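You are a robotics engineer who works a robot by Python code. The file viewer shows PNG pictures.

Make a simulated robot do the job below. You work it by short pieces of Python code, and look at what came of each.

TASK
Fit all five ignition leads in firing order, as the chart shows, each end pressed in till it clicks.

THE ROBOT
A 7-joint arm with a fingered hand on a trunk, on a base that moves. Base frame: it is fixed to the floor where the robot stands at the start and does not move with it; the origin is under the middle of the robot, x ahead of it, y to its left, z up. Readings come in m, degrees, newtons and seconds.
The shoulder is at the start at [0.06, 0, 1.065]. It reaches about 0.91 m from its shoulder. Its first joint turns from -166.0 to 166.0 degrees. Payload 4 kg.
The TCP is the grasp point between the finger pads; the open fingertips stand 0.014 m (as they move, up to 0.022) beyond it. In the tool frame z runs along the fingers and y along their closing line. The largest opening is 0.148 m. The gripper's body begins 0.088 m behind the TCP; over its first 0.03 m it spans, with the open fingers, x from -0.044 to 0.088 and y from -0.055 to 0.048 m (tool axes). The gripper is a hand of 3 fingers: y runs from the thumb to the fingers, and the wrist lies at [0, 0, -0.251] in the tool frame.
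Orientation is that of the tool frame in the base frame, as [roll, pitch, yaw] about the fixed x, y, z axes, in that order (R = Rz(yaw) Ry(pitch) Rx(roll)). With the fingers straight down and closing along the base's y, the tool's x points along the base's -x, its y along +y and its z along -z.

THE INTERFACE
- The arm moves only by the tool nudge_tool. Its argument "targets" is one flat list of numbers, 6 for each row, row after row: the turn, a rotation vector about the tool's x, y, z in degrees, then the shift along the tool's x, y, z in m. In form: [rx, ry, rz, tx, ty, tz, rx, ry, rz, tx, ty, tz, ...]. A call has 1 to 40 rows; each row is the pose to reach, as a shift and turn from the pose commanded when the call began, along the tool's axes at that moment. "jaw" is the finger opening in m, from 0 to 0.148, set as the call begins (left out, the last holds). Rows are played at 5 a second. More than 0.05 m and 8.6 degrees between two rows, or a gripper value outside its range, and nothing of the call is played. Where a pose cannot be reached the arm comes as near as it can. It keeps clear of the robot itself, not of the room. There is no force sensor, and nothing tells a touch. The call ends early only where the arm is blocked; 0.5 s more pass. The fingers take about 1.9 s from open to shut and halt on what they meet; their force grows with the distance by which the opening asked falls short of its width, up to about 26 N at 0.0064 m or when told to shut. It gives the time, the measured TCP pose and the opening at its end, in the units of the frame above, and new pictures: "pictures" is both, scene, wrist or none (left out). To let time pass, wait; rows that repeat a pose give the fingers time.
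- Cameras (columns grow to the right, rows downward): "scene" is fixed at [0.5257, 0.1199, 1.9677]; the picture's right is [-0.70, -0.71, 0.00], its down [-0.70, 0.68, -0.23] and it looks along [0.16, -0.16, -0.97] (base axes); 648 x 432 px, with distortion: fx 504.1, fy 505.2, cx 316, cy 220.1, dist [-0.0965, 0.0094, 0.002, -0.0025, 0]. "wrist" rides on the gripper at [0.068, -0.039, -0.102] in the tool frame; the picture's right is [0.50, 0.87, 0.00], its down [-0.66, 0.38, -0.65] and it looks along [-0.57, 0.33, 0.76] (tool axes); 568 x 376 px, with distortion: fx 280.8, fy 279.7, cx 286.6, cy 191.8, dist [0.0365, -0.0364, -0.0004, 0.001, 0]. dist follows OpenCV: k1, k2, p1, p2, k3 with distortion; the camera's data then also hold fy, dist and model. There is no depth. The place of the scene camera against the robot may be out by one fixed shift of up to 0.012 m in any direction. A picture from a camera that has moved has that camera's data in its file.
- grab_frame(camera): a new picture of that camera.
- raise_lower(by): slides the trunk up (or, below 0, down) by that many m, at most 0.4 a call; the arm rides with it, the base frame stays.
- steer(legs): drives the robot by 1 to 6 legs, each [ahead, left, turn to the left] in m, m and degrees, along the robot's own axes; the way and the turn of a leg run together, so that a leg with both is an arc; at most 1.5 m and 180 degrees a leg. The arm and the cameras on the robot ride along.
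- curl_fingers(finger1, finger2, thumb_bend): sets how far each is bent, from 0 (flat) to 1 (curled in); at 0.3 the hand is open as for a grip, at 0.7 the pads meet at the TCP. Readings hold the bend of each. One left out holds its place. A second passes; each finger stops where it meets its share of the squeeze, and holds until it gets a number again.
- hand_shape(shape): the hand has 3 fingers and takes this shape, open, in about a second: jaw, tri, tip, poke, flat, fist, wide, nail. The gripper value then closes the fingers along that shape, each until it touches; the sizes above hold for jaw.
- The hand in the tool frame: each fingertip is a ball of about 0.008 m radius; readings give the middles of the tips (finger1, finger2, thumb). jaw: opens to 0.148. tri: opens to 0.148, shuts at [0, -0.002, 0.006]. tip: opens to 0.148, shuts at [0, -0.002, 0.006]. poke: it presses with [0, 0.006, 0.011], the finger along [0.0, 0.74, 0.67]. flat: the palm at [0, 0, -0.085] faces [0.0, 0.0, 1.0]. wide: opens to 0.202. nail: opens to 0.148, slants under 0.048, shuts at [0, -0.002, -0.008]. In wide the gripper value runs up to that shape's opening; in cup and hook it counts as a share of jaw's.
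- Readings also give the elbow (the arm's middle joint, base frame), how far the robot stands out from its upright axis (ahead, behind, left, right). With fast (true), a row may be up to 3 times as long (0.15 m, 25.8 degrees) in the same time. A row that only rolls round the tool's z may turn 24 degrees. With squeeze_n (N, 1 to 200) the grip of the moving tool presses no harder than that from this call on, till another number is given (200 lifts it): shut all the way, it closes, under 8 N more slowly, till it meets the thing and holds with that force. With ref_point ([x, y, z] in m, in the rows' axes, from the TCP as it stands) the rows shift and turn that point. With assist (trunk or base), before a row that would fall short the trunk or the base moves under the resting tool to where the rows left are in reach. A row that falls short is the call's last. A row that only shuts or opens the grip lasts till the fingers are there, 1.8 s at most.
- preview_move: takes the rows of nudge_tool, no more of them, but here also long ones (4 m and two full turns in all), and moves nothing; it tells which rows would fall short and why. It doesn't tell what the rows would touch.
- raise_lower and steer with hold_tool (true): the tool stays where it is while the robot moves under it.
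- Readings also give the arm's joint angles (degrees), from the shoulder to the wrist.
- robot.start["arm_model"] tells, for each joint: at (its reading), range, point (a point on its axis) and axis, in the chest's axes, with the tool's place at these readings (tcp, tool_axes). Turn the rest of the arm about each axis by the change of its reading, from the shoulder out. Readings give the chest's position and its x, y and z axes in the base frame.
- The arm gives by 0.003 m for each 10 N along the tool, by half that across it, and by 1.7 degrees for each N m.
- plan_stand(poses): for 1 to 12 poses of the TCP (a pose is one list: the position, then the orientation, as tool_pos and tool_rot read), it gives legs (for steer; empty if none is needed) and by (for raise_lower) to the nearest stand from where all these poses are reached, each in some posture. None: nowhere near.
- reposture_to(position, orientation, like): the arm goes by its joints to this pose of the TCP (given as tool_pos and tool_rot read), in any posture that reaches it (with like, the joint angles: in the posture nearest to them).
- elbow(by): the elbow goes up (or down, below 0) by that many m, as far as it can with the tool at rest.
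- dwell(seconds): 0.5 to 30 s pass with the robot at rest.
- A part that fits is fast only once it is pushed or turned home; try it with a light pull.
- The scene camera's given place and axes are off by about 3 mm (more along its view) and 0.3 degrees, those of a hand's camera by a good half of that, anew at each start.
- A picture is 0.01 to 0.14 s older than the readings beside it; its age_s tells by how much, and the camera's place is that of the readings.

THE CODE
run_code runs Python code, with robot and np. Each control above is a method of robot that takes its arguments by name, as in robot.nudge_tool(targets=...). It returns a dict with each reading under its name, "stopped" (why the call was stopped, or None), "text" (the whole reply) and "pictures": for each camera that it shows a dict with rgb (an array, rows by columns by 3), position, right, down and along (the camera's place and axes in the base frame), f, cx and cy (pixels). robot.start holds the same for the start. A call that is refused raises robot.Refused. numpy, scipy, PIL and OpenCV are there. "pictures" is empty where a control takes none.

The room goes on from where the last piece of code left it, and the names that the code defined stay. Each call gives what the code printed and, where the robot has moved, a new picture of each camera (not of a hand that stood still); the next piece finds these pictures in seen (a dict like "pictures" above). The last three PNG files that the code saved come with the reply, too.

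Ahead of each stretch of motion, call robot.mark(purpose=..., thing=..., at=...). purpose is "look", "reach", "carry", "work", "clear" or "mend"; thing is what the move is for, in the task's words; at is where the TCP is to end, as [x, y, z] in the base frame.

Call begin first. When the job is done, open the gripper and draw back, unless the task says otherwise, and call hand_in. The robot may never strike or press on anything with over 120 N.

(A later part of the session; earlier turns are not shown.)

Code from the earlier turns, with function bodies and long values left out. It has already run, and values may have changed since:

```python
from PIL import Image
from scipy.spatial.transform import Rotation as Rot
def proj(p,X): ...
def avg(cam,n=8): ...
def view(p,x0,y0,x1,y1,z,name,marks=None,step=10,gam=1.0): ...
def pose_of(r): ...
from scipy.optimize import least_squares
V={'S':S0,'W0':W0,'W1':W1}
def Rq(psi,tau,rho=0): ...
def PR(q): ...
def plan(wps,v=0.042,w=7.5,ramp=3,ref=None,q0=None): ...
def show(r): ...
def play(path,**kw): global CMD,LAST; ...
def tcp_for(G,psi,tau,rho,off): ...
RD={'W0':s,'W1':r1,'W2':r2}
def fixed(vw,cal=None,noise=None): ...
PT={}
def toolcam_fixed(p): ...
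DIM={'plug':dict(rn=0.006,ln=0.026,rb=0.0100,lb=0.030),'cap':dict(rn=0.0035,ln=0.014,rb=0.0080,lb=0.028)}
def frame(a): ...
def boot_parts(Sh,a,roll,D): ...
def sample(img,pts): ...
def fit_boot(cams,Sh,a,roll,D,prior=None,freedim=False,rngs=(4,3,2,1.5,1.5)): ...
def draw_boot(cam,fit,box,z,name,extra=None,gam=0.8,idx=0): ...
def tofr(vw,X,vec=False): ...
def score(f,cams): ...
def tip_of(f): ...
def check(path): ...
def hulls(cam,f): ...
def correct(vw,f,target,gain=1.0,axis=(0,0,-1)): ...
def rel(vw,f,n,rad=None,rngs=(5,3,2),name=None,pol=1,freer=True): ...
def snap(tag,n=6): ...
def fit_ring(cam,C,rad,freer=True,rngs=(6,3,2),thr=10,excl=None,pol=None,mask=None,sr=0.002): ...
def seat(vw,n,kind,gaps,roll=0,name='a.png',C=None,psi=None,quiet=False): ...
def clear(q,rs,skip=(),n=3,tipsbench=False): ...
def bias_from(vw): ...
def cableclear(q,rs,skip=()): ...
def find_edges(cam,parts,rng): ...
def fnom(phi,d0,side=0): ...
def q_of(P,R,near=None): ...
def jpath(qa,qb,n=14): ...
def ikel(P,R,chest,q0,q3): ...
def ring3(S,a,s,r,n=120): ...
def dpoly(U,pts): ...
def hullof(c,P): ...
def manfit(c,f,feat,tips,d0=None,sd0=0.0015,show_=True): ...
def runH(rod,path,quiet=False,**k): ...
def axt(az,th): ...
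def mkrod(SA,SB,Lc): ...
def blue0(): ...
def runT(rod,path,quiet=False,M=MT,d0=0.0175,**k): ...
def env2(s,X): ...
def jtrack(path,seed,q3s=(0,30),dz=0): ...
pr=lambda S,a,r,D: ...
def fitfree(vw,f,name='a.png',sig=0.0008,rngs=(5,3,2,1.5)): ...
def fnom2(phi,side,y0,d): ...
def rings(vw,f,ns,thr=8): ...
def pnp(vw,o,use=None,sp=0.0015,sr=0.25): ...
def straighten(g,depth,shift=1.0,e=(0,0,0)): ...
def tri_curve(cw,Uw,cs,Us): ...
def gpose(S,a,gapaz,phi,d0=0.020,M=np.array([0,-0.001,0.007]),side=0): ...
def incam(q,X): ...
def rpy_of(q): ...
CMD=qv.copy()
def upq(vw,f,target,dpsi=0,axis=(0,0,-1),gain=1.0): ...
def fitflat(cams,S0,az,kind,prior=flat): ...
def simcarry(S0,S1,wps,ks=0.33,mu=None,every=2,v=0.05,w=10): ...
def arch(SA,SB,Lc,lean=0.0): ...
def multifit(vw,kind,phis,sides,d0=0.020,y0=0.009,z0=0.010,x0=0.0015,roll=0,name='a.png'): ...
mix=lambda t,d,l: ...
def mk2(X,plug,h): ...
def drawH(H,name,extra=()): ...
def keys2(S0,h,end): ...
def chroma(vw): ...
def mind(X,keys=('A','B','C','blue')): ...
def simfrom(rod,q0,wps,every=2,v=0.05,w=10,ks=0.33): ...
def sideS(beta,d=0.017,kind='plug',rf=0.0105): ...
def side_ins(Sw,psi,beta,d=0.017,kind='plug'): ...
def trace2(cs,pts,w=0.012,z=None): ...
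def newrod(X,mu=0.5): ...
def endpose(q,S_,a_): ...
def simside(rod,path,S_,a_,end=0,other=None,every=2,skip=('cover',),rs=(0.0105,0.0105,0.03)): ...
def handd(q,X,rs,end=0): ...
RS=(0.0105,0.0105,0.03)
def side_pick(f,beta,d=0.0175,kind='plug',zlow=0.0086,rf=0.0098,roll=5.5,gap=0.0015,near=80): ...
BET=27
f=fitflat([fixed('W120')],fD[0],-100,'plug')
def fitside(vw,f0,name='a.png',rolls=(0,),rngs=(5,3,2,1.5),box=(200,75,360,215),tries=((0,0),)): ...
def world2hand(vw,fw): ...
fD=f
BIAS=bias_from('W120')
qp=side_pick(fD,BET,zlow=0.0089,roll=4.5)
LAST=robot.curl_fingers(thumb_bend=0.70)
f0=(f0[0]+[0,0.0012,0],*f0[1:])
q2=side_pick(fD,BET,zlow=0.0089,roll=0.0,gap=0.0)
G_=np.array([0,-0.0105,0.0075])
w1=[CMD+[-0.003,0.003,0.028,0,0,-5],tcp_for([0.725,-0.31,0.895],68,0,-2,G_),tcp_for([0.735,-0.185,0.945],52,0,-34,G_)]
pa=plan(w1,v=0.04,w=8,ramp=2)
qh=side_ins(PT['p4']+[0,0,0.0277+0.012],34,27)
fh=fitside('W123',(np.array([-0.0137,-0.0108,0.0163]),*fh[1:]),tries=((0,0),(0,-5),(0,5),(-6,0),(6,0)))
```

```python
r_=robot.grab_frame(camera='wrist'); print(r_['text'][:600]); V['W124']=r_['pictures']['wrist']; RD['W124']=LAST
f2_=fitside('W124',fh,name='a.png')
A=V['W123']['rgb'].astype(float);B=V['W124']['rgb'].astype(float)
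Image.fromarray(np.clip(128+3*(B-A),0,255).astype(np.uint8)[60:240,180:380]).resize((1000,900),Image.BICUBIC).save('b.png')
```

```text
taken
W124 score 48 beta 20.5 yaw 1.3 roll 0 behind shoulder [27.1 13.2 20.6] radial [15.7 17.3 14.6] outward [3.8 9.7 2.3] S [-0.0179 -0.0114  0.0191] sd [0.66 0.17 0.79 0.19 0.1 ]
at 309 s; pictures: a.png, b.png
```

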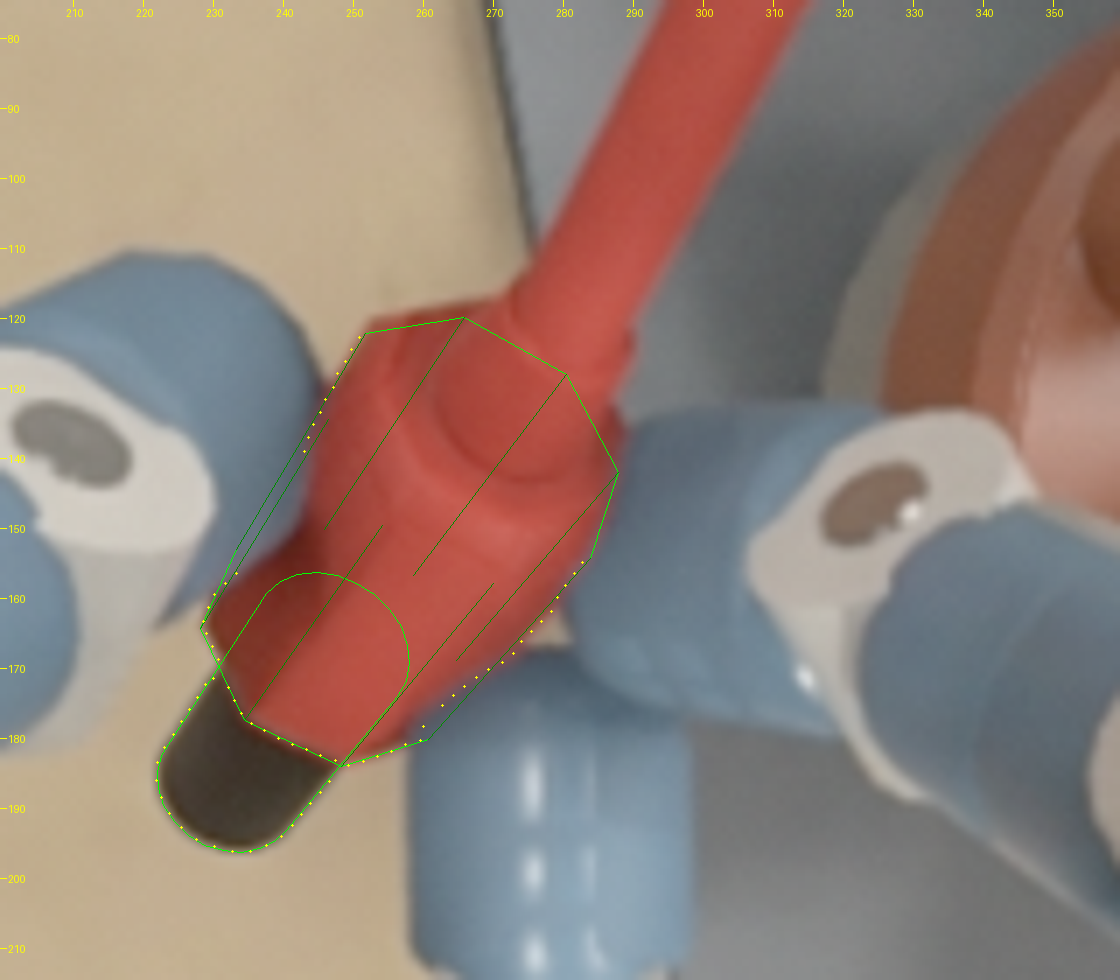

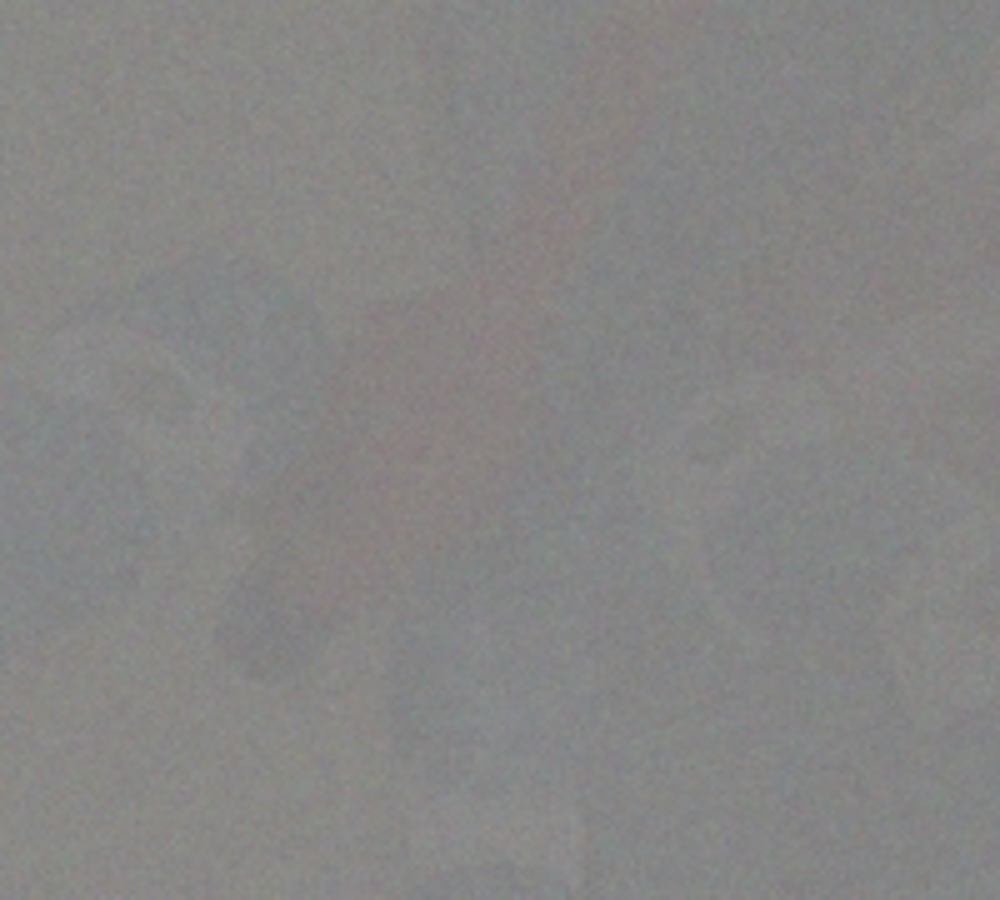

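```python
from scipy.spatial import ConvexHull
def edges2(cam,parts,rng,tips,cable):
    img=cam['rgb'].astype(np.float32); uv=[proj(cam,P) for P in parts]; E=[]
    tu=proj(cam,tips); tr_=[cam['f']*0.0092/((t-cam['position'])@cam['along']) for t in tips]
    base=[e for e in find_edges(cam,parts,rng)]
    # top rim of the body
    h=list(ConvexHull(uv[0]).vertices); cen=uv[0].mean(0); ss=np.arange(-rng-1,rng+1.01,0.25)
    for i,j in zip(h,h[1:]+h[:1]):
        if i<8 or j<8: continue
        d=uv[0][j]-uv[0][i]; L=np.linalg.norm(d); tg=d/L; n=np.array([tg[1],-tg[0]]); n*=np.sign(n@(uv[0][i]-cen))
        for t in np.arange(1,L-0.5,1.5)/L:
            x=uv[0][i]+t*d; pr=sample(img,[x+np.outer(ss,n)+o*tg for o in(-0.5,0,0.5)]).mean(0); g=np.linalg.norm(pr[4:]-pr[:-4],axis=1); sm=ss[2:-2]; m=(g*np.exp(-(sm/(1.5*rng))**2)).argmax()
            if m<2 or m>len(g)-3 or g[m]<10: continue
            ww=np.clip(g[m-2:m+3]-0.7*g[m],0,None); s0=(ww*sm[m-2:m+3]).sum()/ww.sum(); cin,cout=sample(img,[[x+n*(s0-2),x+n*(s0+2)]])[0]
            if cin[0]>1.5*cin[1] and cout[0]<1.5*cout[1]: base.append((0,i,j,t,n,x+n*s0,0.7))
    for e in base:
        y=e[5]; n=e[4]
        if any(np.linalg.norm(y-u)<r_*cable for u,r_ in zip(tu,tr_)): continue
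        E.append(e)
    return E
def fitside2(vw,f0,name='a.png',rngs=(4,3,2,1.5,1.5),box=(200,85,340,215),tries=((0,0),),rolls=(0,),occ=1.0,rad=None):
    c=toolcam_fixed(V[vw]); t=np.array(RD[vw]['fingertips']); D=f0[3]; rr=rad or 0.0066+D['rb']*0.93; G=(t[0]+t[1])/4+t[2]/2; best=None
    for db,dy in tries:
      for ro in rolls:
        Rr=Rot.from_euler('yz',[db,dy],degrees=True).as_matrix(); a0,e1,e2=frame(Rr@f0[1]); x=np.r_[G+Rr@(f0[0]-G),0,0,(f0[2]+ro)/1000.]; x00=x.copy()
        def un(x):
            aa=a0+e1*x[3]*30+e2*x[4]*30; return x[:3],aa/np.linalg.norm(aa),x[5]*1000,D
        try:
            for rng in rngs:
                E=edges2(c,boot_parts(*un(x)),rng,t,occ)
                def res(x):
                    S,a,_,_=un(x); uv=[proj(c,p) for p in boot_parts(*un(x))]
                    e=np.array([np.sqrt(w)*(uv[k][i]*(1-tt)+uv[k][j]*tt-y)@n for k,i,j,tt,n,y,w in E])/0.5; d=t-S; p=np.linalg.norm(d-np.outer(d@a,a),axis=1)
                    return np.r_[e/(1+e**2)**0.25,(p-rr)/0.002,(x[5]-x00[5])/0.015,(x[:5]-x00[:5])/0.008]
                o=least_squares(res,x,x_scale=0.001); x=o.x
        except Exception as ex: print(ex); continue
        f=(*un(x),[E],np.sqrt(np.diag(np.linalg.inv(o.jac.T@o.jac)))*1000); sc=score(f,[c])
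        if best is None or sc>best[0]: best=(sc,f)
    sc,f=best; S,a=f[:2]; d=S-t; al=d@a; pp=np.linalg.norm(d-np.outer(al,a),axis=1); e=np.cross([0,1.,0],a); e/=np.linalg.norm(e)
    print(vw,'score %.0f beta %.1f yaw %.1f roll %.0f'%(sc,np.degrees(np.arctan2(a[2],-a[0])),np.degrees(np.arcsin(a[1])),f[2]),'behind shoulder',np.round(al*1000,1),'radial',np.round(pp*1000,1),'outward',np.round(d@e*1000,1),'S',S,'sd',np.round(f[5][:5],2))
    if name: draw_boot(c,f,box,7,name,gam=0.6)
    return f
for vw in('W121','W122','W123'):
    g=fitside2(vw,(np.array([-0.014,-0.012,0.016]),sideS(24)[1],-3,DIM['plug']),tries=((0,0),(4,0),(-4,0)),name='a.png' if vw=='W123' else 'b.png')
fh=g
print(world2hand('W121',fD)[:3],world2hand('W122',fD)[:3])
```

```text
W121 score 52 beta 27.6 yaw -0.2 roll -5 behind shoulder [23.6  8.  15.1] radial [18.6 20.2 17.7] outward [-2.1  6.2  0.6] S [-0.0129 -0.0138  0.0151] sd [0.52 0.13 0.63 0.17 0.09]
W122 score 41 beta 27.5 yaw 0.9 roll -8 behind shoulder [23.5  8.3 15.3] radial [17.  18.  14.4] outward [-2.5  7.2  0.2] S [-0.0131 -0.0109  0.016 ] sd [0.69 0.18 0.85 0.18 0.1 ]
W123 score 47 beta 21.7 yaw 1.2 roll 1 behind shoulder [21.   7.2 14.5] radial [16.  16.3 13.7] outward [-0.2  6.  -1.6] S [-0.0134 -0.0124  0.0137] sd [0.4  0.1  0.54 0.21 0.09]
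(array([-0.0136, -0.0143,  0.0153]), array([-0.8909, -0.0026,  0.4541]), np.float64(-5.222418916834158)) (array([-0.0145, -0.0131,  0.0175]), array([-0.8907, -0.005 ,  0.4545]), np.float64(-0.3073157589458475))
at 309 s; pictures: b.png, a.png
```

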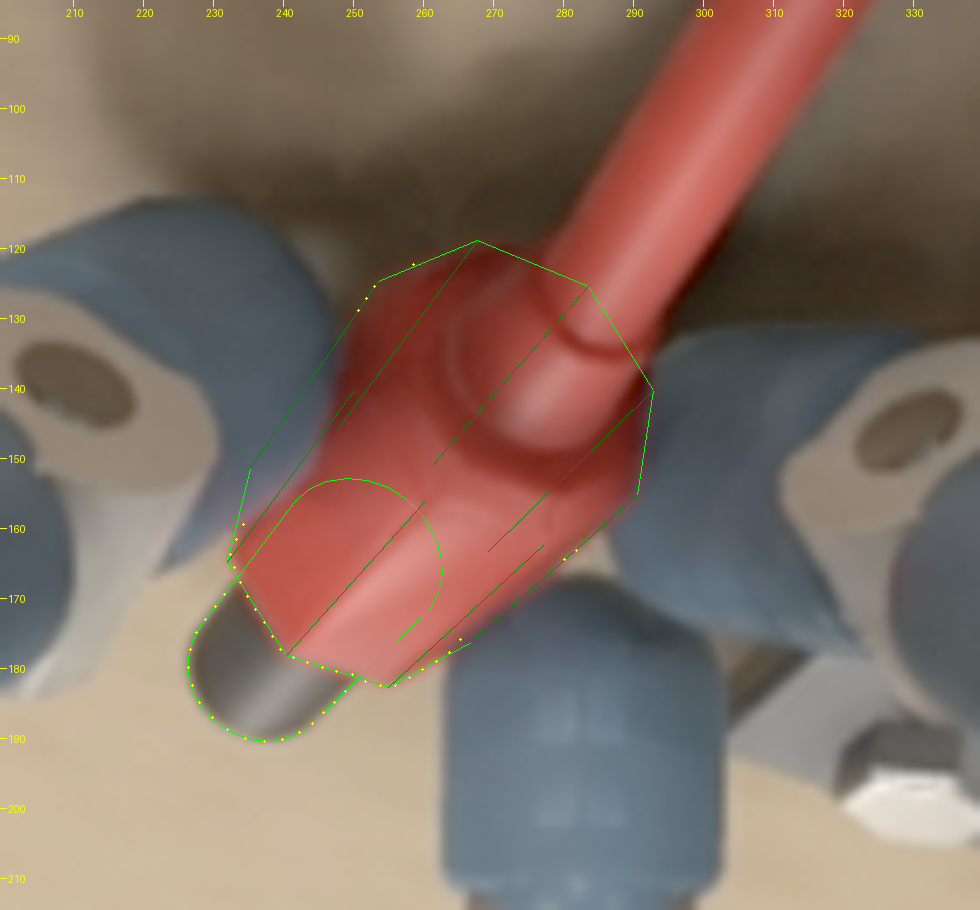

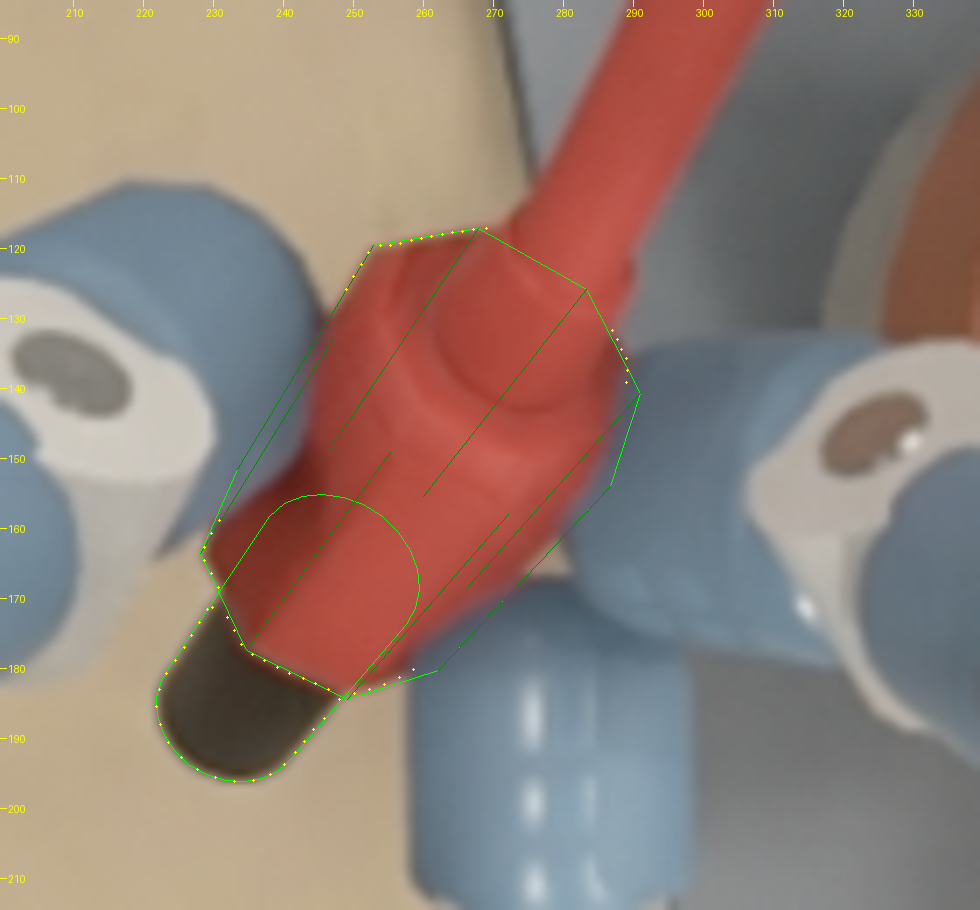

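```python
def side_up(f,tipw,psi,axis=(0,0,-1)):
    a=f[1]; be=np.degrees(np.arctan2(a[2],-a[0])); R=Rq(psi,0,be-90); ax=R@a; rv=np.cross(ax,axis); s=np.linalg.norm(rv)
    if s>1e-9: R=Rot.from_rotvec(rv/s*np.arcsin(s)).as_matrix()@R
    return q_of(np.array(tipw)-R@tip_of(f),R,psi)
BIAS=bias_from('W123'); print(BIAS)
fe=(fh[0],Rot.from_euler('y',2,degrees=True).as_matrix()@fh[1],*fh[2:]); print(fe[1],fh[1])
qh=side_up(fe,PT['p4']+[0,0,0.013]-BIAS,37); print(qh)
pa=plan([tcp_for([0.785,-0.085,0.968],42,0,-56,G_),qh],v=0.036,w=7.5,ramp=2)
print([(clear(q,RS,n=1)[0],cableclear(q,RS)[0]) for q in pa]); print([round(float((PR(q)[0]+PR(q)[1]@tip_of(fh))[2]),3) for q in pa])
pv=check(pa)
r=play(pa); snap('W125',4)
fh=fitside2('W125',fh,tries=((0,0),(5,0),(-5,0),(0,4),(0,-4)))
tp,ax,C,C2=rel('W125',fh,'p4',name='b.png')
```

```text
[-0.0003 -0.0001  0.0003]
[-0.9154  0.0208  0.402 ] [-0.9289  0.0208  0.3698]
[  0.8594  -0.0579   0.9549  34.2916   2.9582 -66.2625]
[((54.2, 'boot t2', 'f10'), (47.7, 'B', 'f11')), ((54.9, 'boot t2', 'f10'), (40.3, 'B', 'f11')), ((54.4, 'boot t2', 'f20'), (35.0, 'B', 'f11')), ((50.1, 'boot t2', 'f21'), (34.3, 'B', 'f11')), ((40.9, 'boot t2', 'f21'), (35.1, 'B', 'f12')), ((34.5, 'cover', 'f21'), (29.3, 'B', 'palm')), ((27.3, 'cover', 'f21'), (25.8, 'B', 'palm'))]
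[0.914, 0.921, 0.925, 0.926, 0.922, 0.915, 0.91]
7 every row is in reach
t 310.7 stopped None pos [ 0.86   -0.059   0.9539] err mm [ 0.6 -1.1 -1. ] rot err [-0.01  0.19 -0.37] open 0.0164 bend [0.7, 0.7, 0.63] 
 tips [[0.0065, 0.0032, 0.006], [-0.0087, 0.0026, 0.0053], [0.0003, -0.0263, 0.0099]] 
 q [66.3, 66.7, 68.7, 106.6, 37.0, 5.6, -19.6] chest [0.1898, -0.0511, 1.0637]
W125 score 41 beta 20.3 yaw 4.9 roll -10 behind shoulder [21.4  7.5 16.8] radial [16.3 16.1 13.7] outward [ 1.2  7.1 -0.3] S [-0.0144 -0.0112  0.015 ] sd [0.44 0.12 0.59 0.25 0.1 ]
p4 ring n 58 rad 14.82 tip-socket mm: by height [ 1.6 -4.5  9.9] by size [ 1.7 -4.5  9.6] by map [ 1.  -3.8  9.9] axis [-0.0125 -0.0881 -0.996 ]
at 311 s; pictures: scene, wrist, a.png, b.png
```

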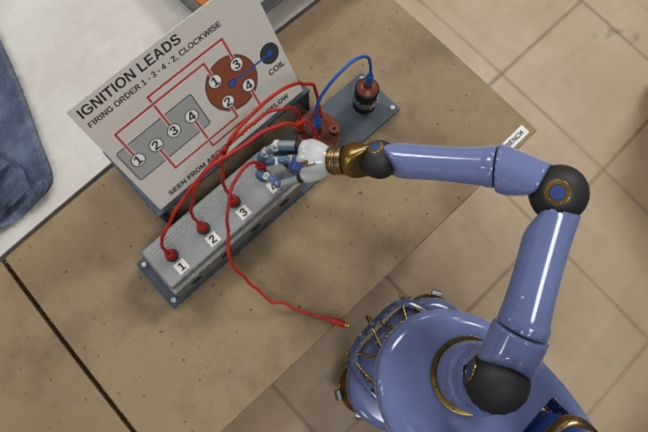

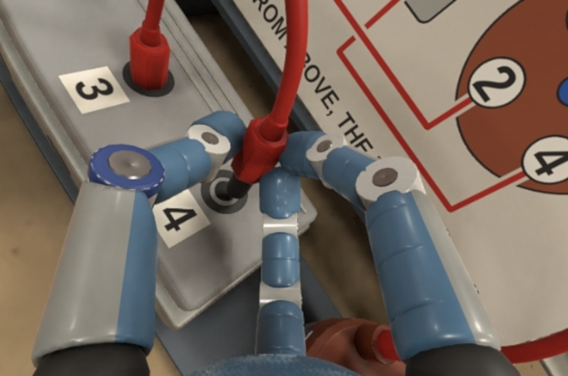

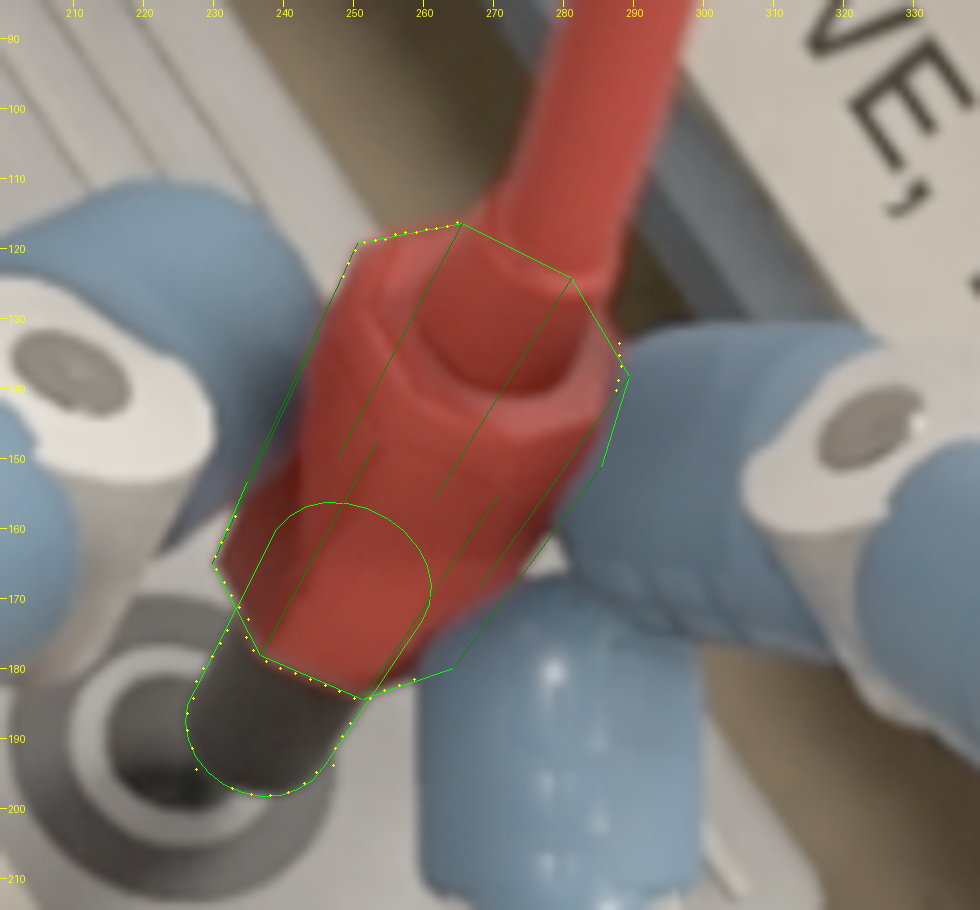

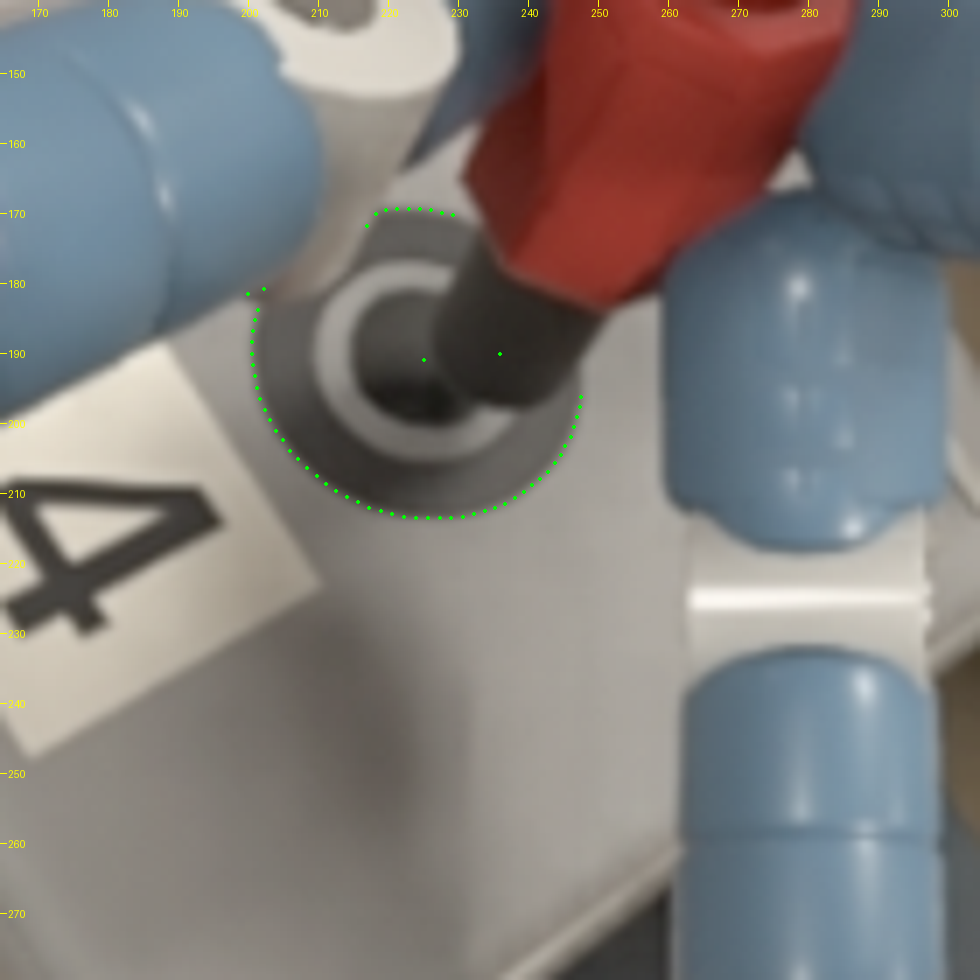

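```python
q=correct('W125',fh,C+[0,0,0.002],gain=1.0); print(q,clear(q,RS),cableclear(q,RS)[:2])
robot.mark(purpose='carry',thing='plug end of lead 4',at=list(q[:3]+[0,0,-0.013]))
r=play(plan([q],v=0.008,w=3,ramp=1,ref=tip_of(fh))); snap('W126',4)
fh=fitside2('W126',fh,tries=((0,0),(2,0),(-2,0),(0,2),(0,-2)))
tp,ax,C,C2=rel('W126',fh,'p4',name='b.png')
V['SD1']=avg('scene',4); view(V['SD1'],170,110,370,340,5,'c.png')
```

```text
[  0.8572  -0.0575   0.9459  24.3263  13.7117 -69.3725] [(14.3, 'cover', 'f21'), (33.2, 'boot t2', 'palm'), (42.4, 't2', 'f22')] [(28.2, 'B', 'palm'), (50.3, 'A', 'f11')]
t 311.7 stopped None pos [ 0.8562 -0.0579  0.9444] err mm [-1.  -0.4 -1.5] rot err [-0.24 -0.25 -0.08] open 0.0164 bend [0.7, 0.7, 0.63] 
 tips [[0.0065, 0.0032, 0.006], [-0.0087, 0.0026, 0.0053], [0.0003, -0.0263, 0.0099]] 
 q [68.3, 73.5, 70.9, 106.7, 35.8, 5.5, -21.6] chest [0.19, -0.0511, 1.0637]
W126 score 37 beta 16.9 yaw 4.6 roll -11 behind shoulder [23.6  9.3 18.9] radial [16.5 16.8 13.9] outward [3.6 8.7 1.7] S [-0.0162 -0.011   0.0166] sd [0.56 0.19 0.87 0.   0.11]
p4 ring n 67 rad 15.01 tip-socket mm: by height [-0.7  0.3  1.6] by size [ 0.4  0.9 -0.6] by map [ 0.  -0.1  1.6] axis [-0.0423 -0.0355 -0.9985]
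at 312 s; pictures: scene, wrist, a.png, b.png, c.png
```

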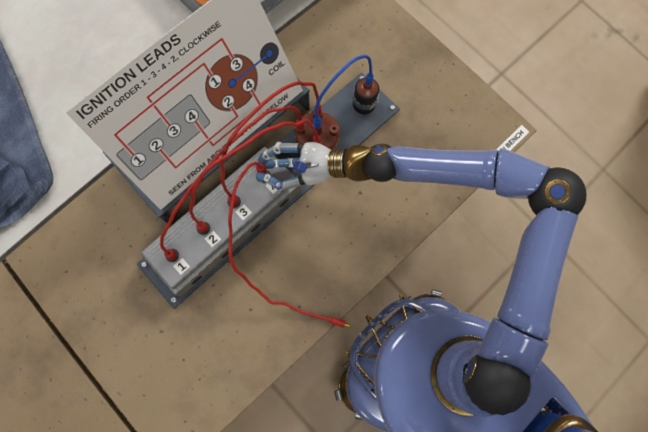

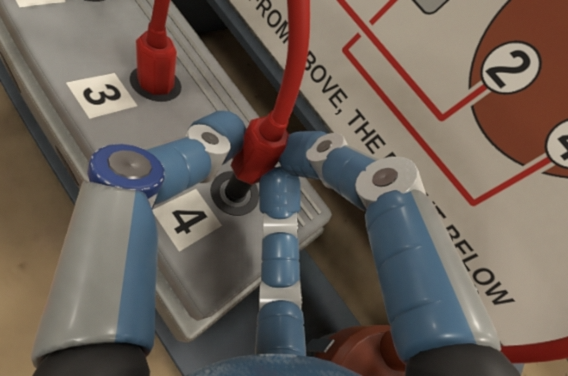

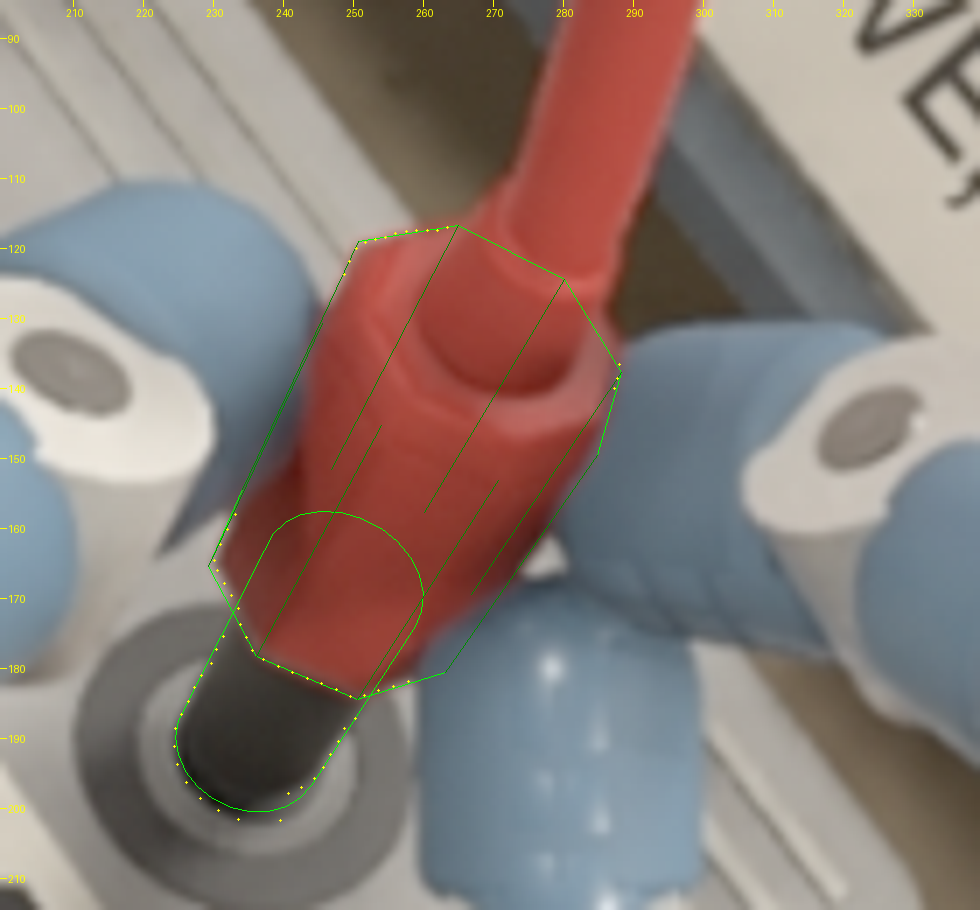

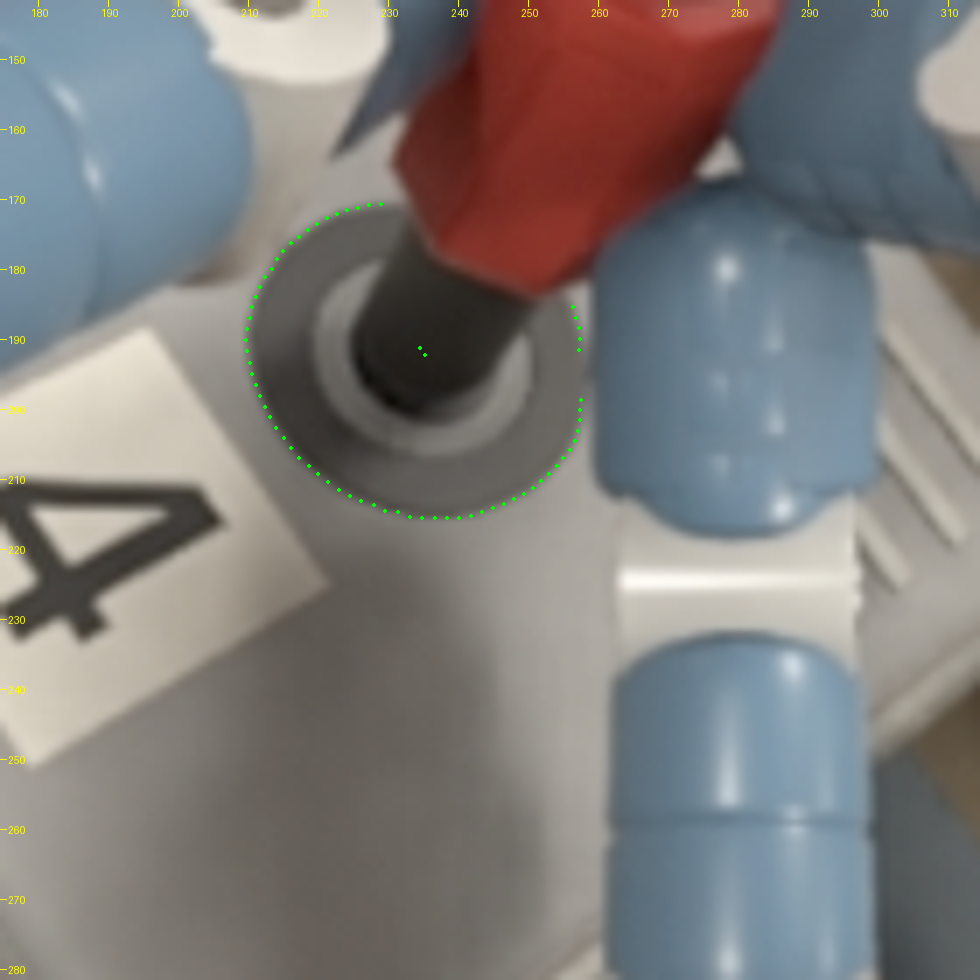

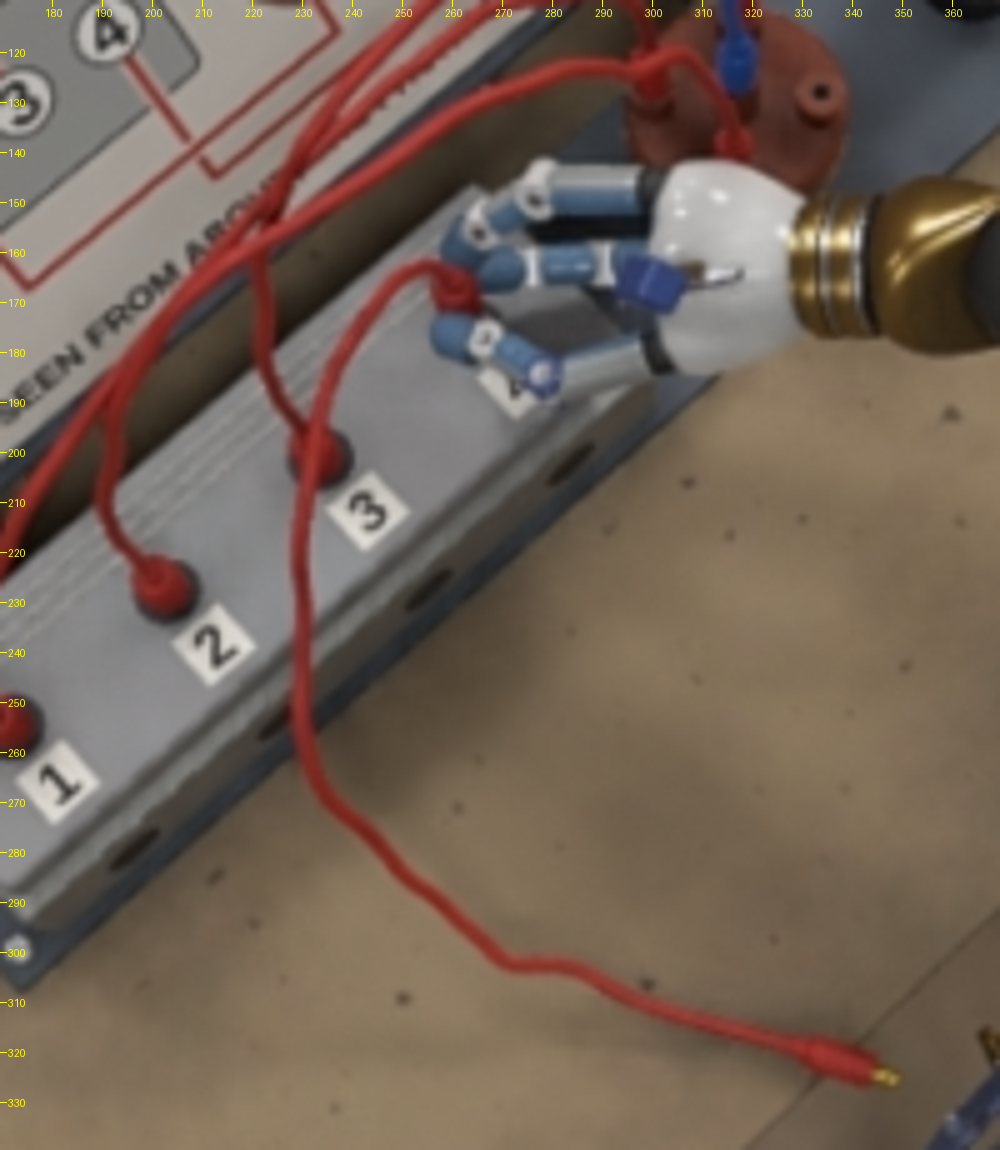

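```python
g125=fitside2('W125',(np.array([-0.0144,-0.0112,0.015]),fnom(0,0)[1]*0+np.array([-0.9345,0.0854,0.3456]),-10,DIM['plug']),name=None)
g123=fitside2('W123',(np.array([-0.0134,-0.0124,0.0137]),np.array([-0.9289,0.0208,0.3698]),1,DIM['plug']),name=None)
print(tip_of(g125),tip_of(g123))
tp,ax,C,C2=rel('W126',g125,'p4')
c=fixed('W126'); ex=hulls(toolcam_fixed(V['W126']),g125)
Ci,ri,Yi=fit_ring(c,C,0.0095,pol=-1,rngs=(3,2,1.5),excl=ex); print('inner light ring',np.round((Ci-PT['p4'])*1000,1),ri,len(Yi),'outer',np.round((C-PT['p4'])*1000,1),np.round((C2-PT['p4'])*1000,1))
draw_boot(toolcam_fixed(V['W126']),g125,(205,150,275,220),14,'a.png',gam=0.5)
A=V['W125']['rgb'].astype(float);B=V['W126']['rgb'].astype(float)
Image.fromarray(np.clip(128+2*(B-A),0,255).astype(np.uint8)[100:220,200:320]).resize((960,960),Image.BICUBIC).save('b.png')
```

```text
W125 score 41 beta 20.2 yaw 4.9 roll -10 behind shoulder [21.4  7.4 16.8] radial [16.3 16.2 13.7] outward [ 1.3  7.2 -0.3] S [-0.0143 -0.0112  0.015 ] sd [0.43 0.12 0.58 0.25 0.1 ]
W123 score 47 beta 21.7 yaw 1.2 roll 0 behind shoulder [21.1  7.2 14.5] radial [16.  16.3 13.7] outward [-0.2  6.  -1.6] S [-0.0135 -0.0124  0.0137] sd [0.4  0.1  0.55 0.22 0.09]
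[-0.0402 -0.0088  0.0246] [-0.0392 -0.0118  0.0239]
p4 ring n 68 rad 15.01 tip-socket mm: by height [-0.1  0.7  3.9] by size [1.  1.2 1.7] by map [0.7 0.2 3.9] axis [ 0.0078 -0.0048 -1.    ]
inner light ring [ 0.8 -0.3  0. ] 0.009514483942753999 62 outer [ 0.8 -0.4  0. ] [-0.3 -0.9  2.2]
at 312 s; pictures: a.png, b.png
```

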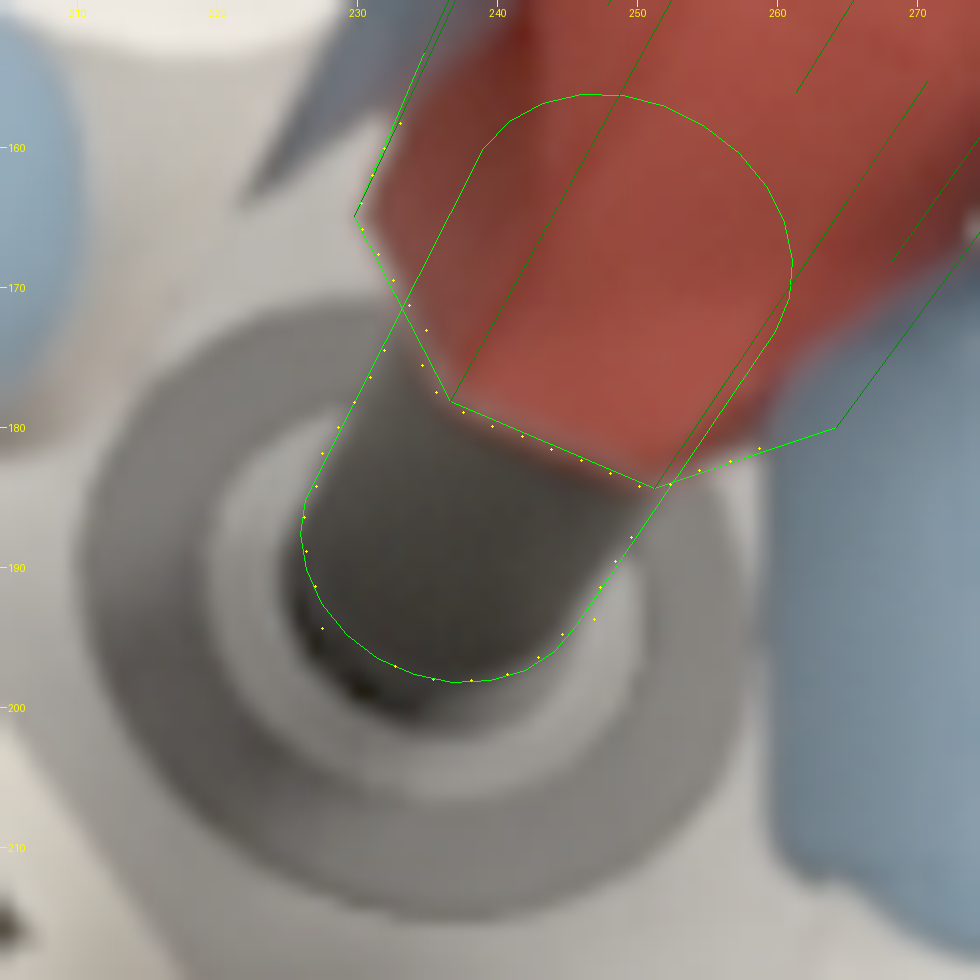

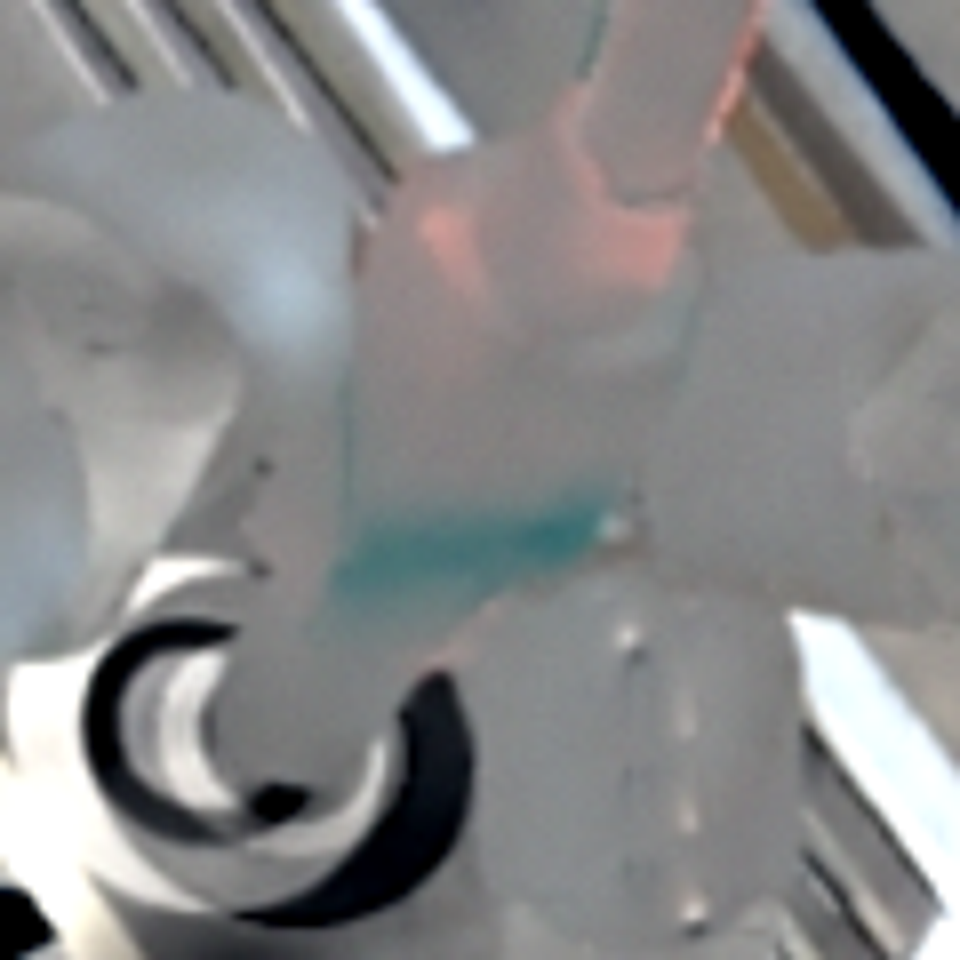

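```python
fh=g125
q1=CMD+[-0.0003,-0.0008,-0.002,0,0,0]; q2=q1+[0,0,-0.0122,0,0,0]
robot.mark(purpose='work',thing='plug end of lead 4 into well 4',at=list(q2[:3]))
r=play([q1]+[q1+(q2-q1)*s for s in(0.22,0.5,0.78,1)]); snap('W127',4)
g,f_,C=seat('W127','p4','plug',(0.015,0.018,0.021),psi=37)
print(np.round(tofr('W127',f_[0]),4),fh[0])
```

```text
t 312.9 stopped None pos [ 0.8569 -0.0595  0.9324] err mm [-0.  -1.2  0.7] rot err [-0.14 -0.21 -0.2 ] open 0.0164 bend [0.7, 0.7, 0.63] 
 tips [[0.0073, 0.0016, 0.0058], [-0.0081, 0.0039, 0.0051], [-0.0002, -0.0285, 0.0097]] 
 q [68.3, 75.8, 70.5, 106.4, 34.8, 5.1, -22.8] chest [0.1897, -0.0512, 1.0638]
W127 gap mm 16.4 axis [-0.0267 -0.0415 -0.9988] off [-0.5 -0. ] score 34.2 pinch-mouth [  5.7 -14.5  32.2] C-map [0.2 0.2 0. ] lag [ 0.6 -0.6 -0. ]
[-0.0148 -0.0115  0.0155] [-0.0143 -0.0112  0.015 ]
at 313 s; pictures: scene, wrist, a.png
```

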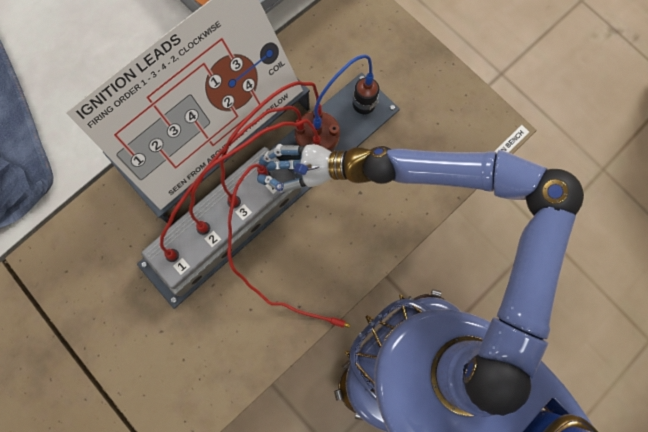

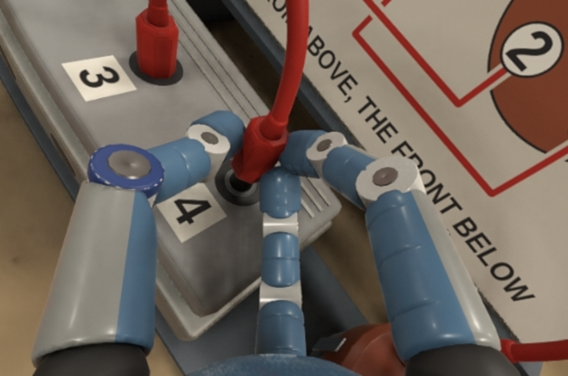

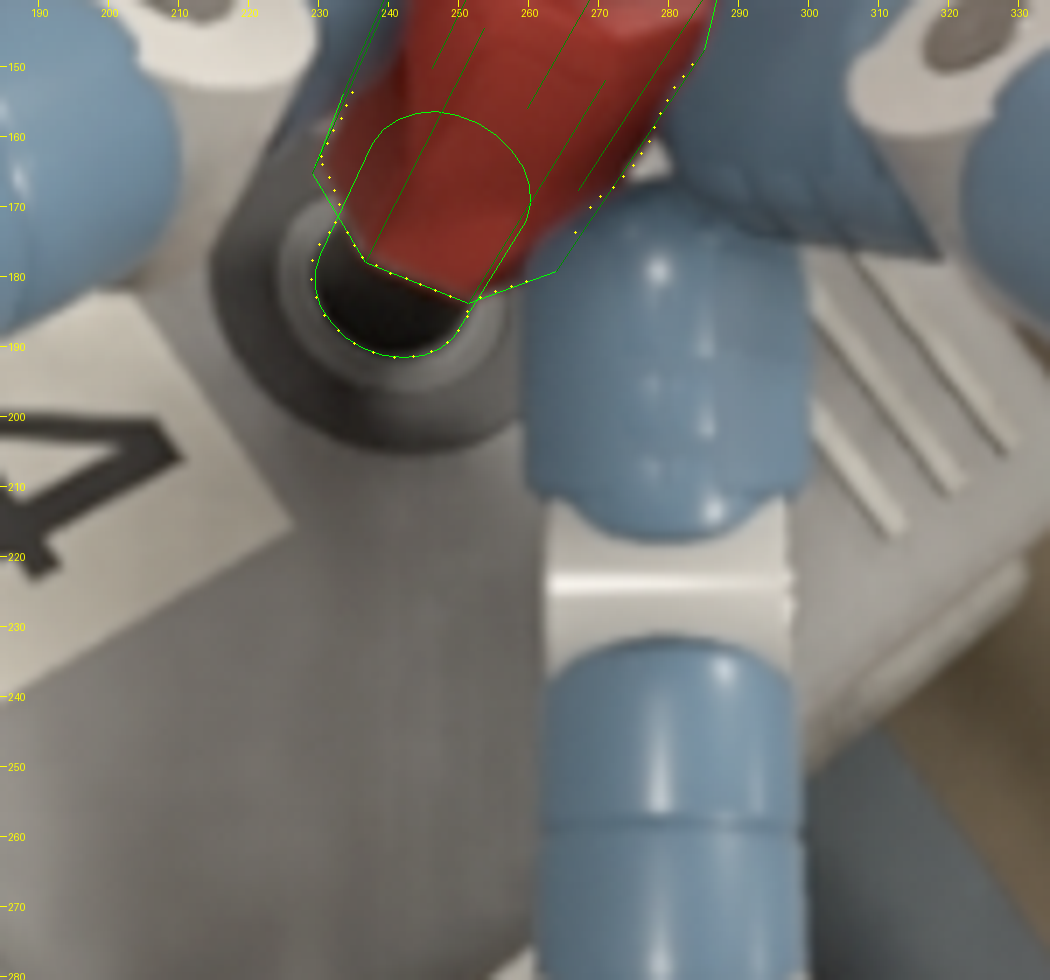

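```python
def side_at(Sw,psi,beta,d,yb=-0.010):
    a=np.array([-np.cos(np.radians(beta)),0,np.sin(np.radians(beta))]); return tcp_for(Sw,psi,0,beta-90,np.array([0,yb,0.006])+a*d)
BIAS=bias_from('W127'); print(BIAS)
Sw=C+[0,0,g]-BIAS
print('hand az now',np.degrees(np.arctan2(*PR(CMD)[1][1::-1,2])))
qm=side_at(Sw,36,35,0.0185,yb=-0.0125); qg=side_at(Sw,33,50,0.0195,yb=-0.0108)
pa=plan([qm,qg],v=0.02,w=7,ramp=2,ref=[0,-0.011,0.006])
print([(clear(q,RS,n=1)[0],cableclear(q,RS)[0]) for q in pa]); print(clear(qg+[0,0,-g,0,0,0],RS),cableclear(qg+[0,0,-g,0,0,0],RS)[:2])
pv=check(pa)
robot.mark(purpose='reach',thing='plug end of lead 4, steeper grip to press',at=list(qg[:3]))
LAST=robot.curl_fingers(thumb_bend=0.555); show(LAST)
r=play(pa); snap('W128',4)
g,f_,C=seat('W128','p4','plug',(0.008,0.012,0.016,0.019),psi=33)
```

```text
[ 0.0004 -0.0007  0.0002]
hand az now 38.938244061034325
[((3.7, 'cover', 'f21'), (29.2, 'B', 'palm')), ((9.8, 'cover', 'f21'), (29.3, 'B', 'palm')), ((14.9, 'cover', 'f20'), (28.4, 'B', 'palm')), ((18.4, 'cover', 'f20'), (25.8, 'B', 'palm')), ((19.6, 'cover', 'f20'), (25.1, 'B', 'palm')), ((20.1, 'cover', 'f20'), (24.2, 'B', 'neck'))]
[(3.7, 'cover', 'f20'), (35.2, 'head', 'f20'), (48.5, 'boot t2', 'f22')] [(29.8, 'B', 'neck'), (38.4, 'C', 'cam')]
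6 every row is in reach
t 314.2 stopped None pos [ 0.8562 -0.0594  0.9299] err mm [-0.7 -1.1 -1.8] rot err [-0.22 -0.13 -0.29] open 0.028 bend [0.69, 0.69, 0.55] 
 tips [[0.0079, 0.0055, 0.0059], [-0.0087, 0.0043, 0.0061], [-0.0002, -0.0362, 0.0061]] 
 q [68.3, 75.8, 70.5, 106.3, 34.8, 5.1, -22.8] chest [0.19, -0.0512, 1.0637]
t 316.4 stopped None pos [ 0.8601 -0.0544  0.9347] err mm [ 0.6 -0.6 -2.7] rot err [ 0.02  0.25 -0.27] open 0.027 bend [0.69, 0.69, 0.55] 
 tips [[0.0079, 0.0055, 0.0059], [-0.0087, 0.0043, 0.0061], [-0.0002, -0.0362, 0.0054]] 
 q [29.4, 37.1, 25.1, 97.9, 35.0, 22.2, 14.8] chest [0.19, -0.0511, 1.0637]
W128 gap mm 9.0 axis [ 0.0408 -0.0517 -0.9978] off [0.1 0.1] score 17.9 pinch-mouth [  7.9 -13.9  35.3] C-map [-0.6  0.2  0. ] lag [-0.7 -1.3 -0.2]
at 316 s; pictures: scene, wrist, a.png
```

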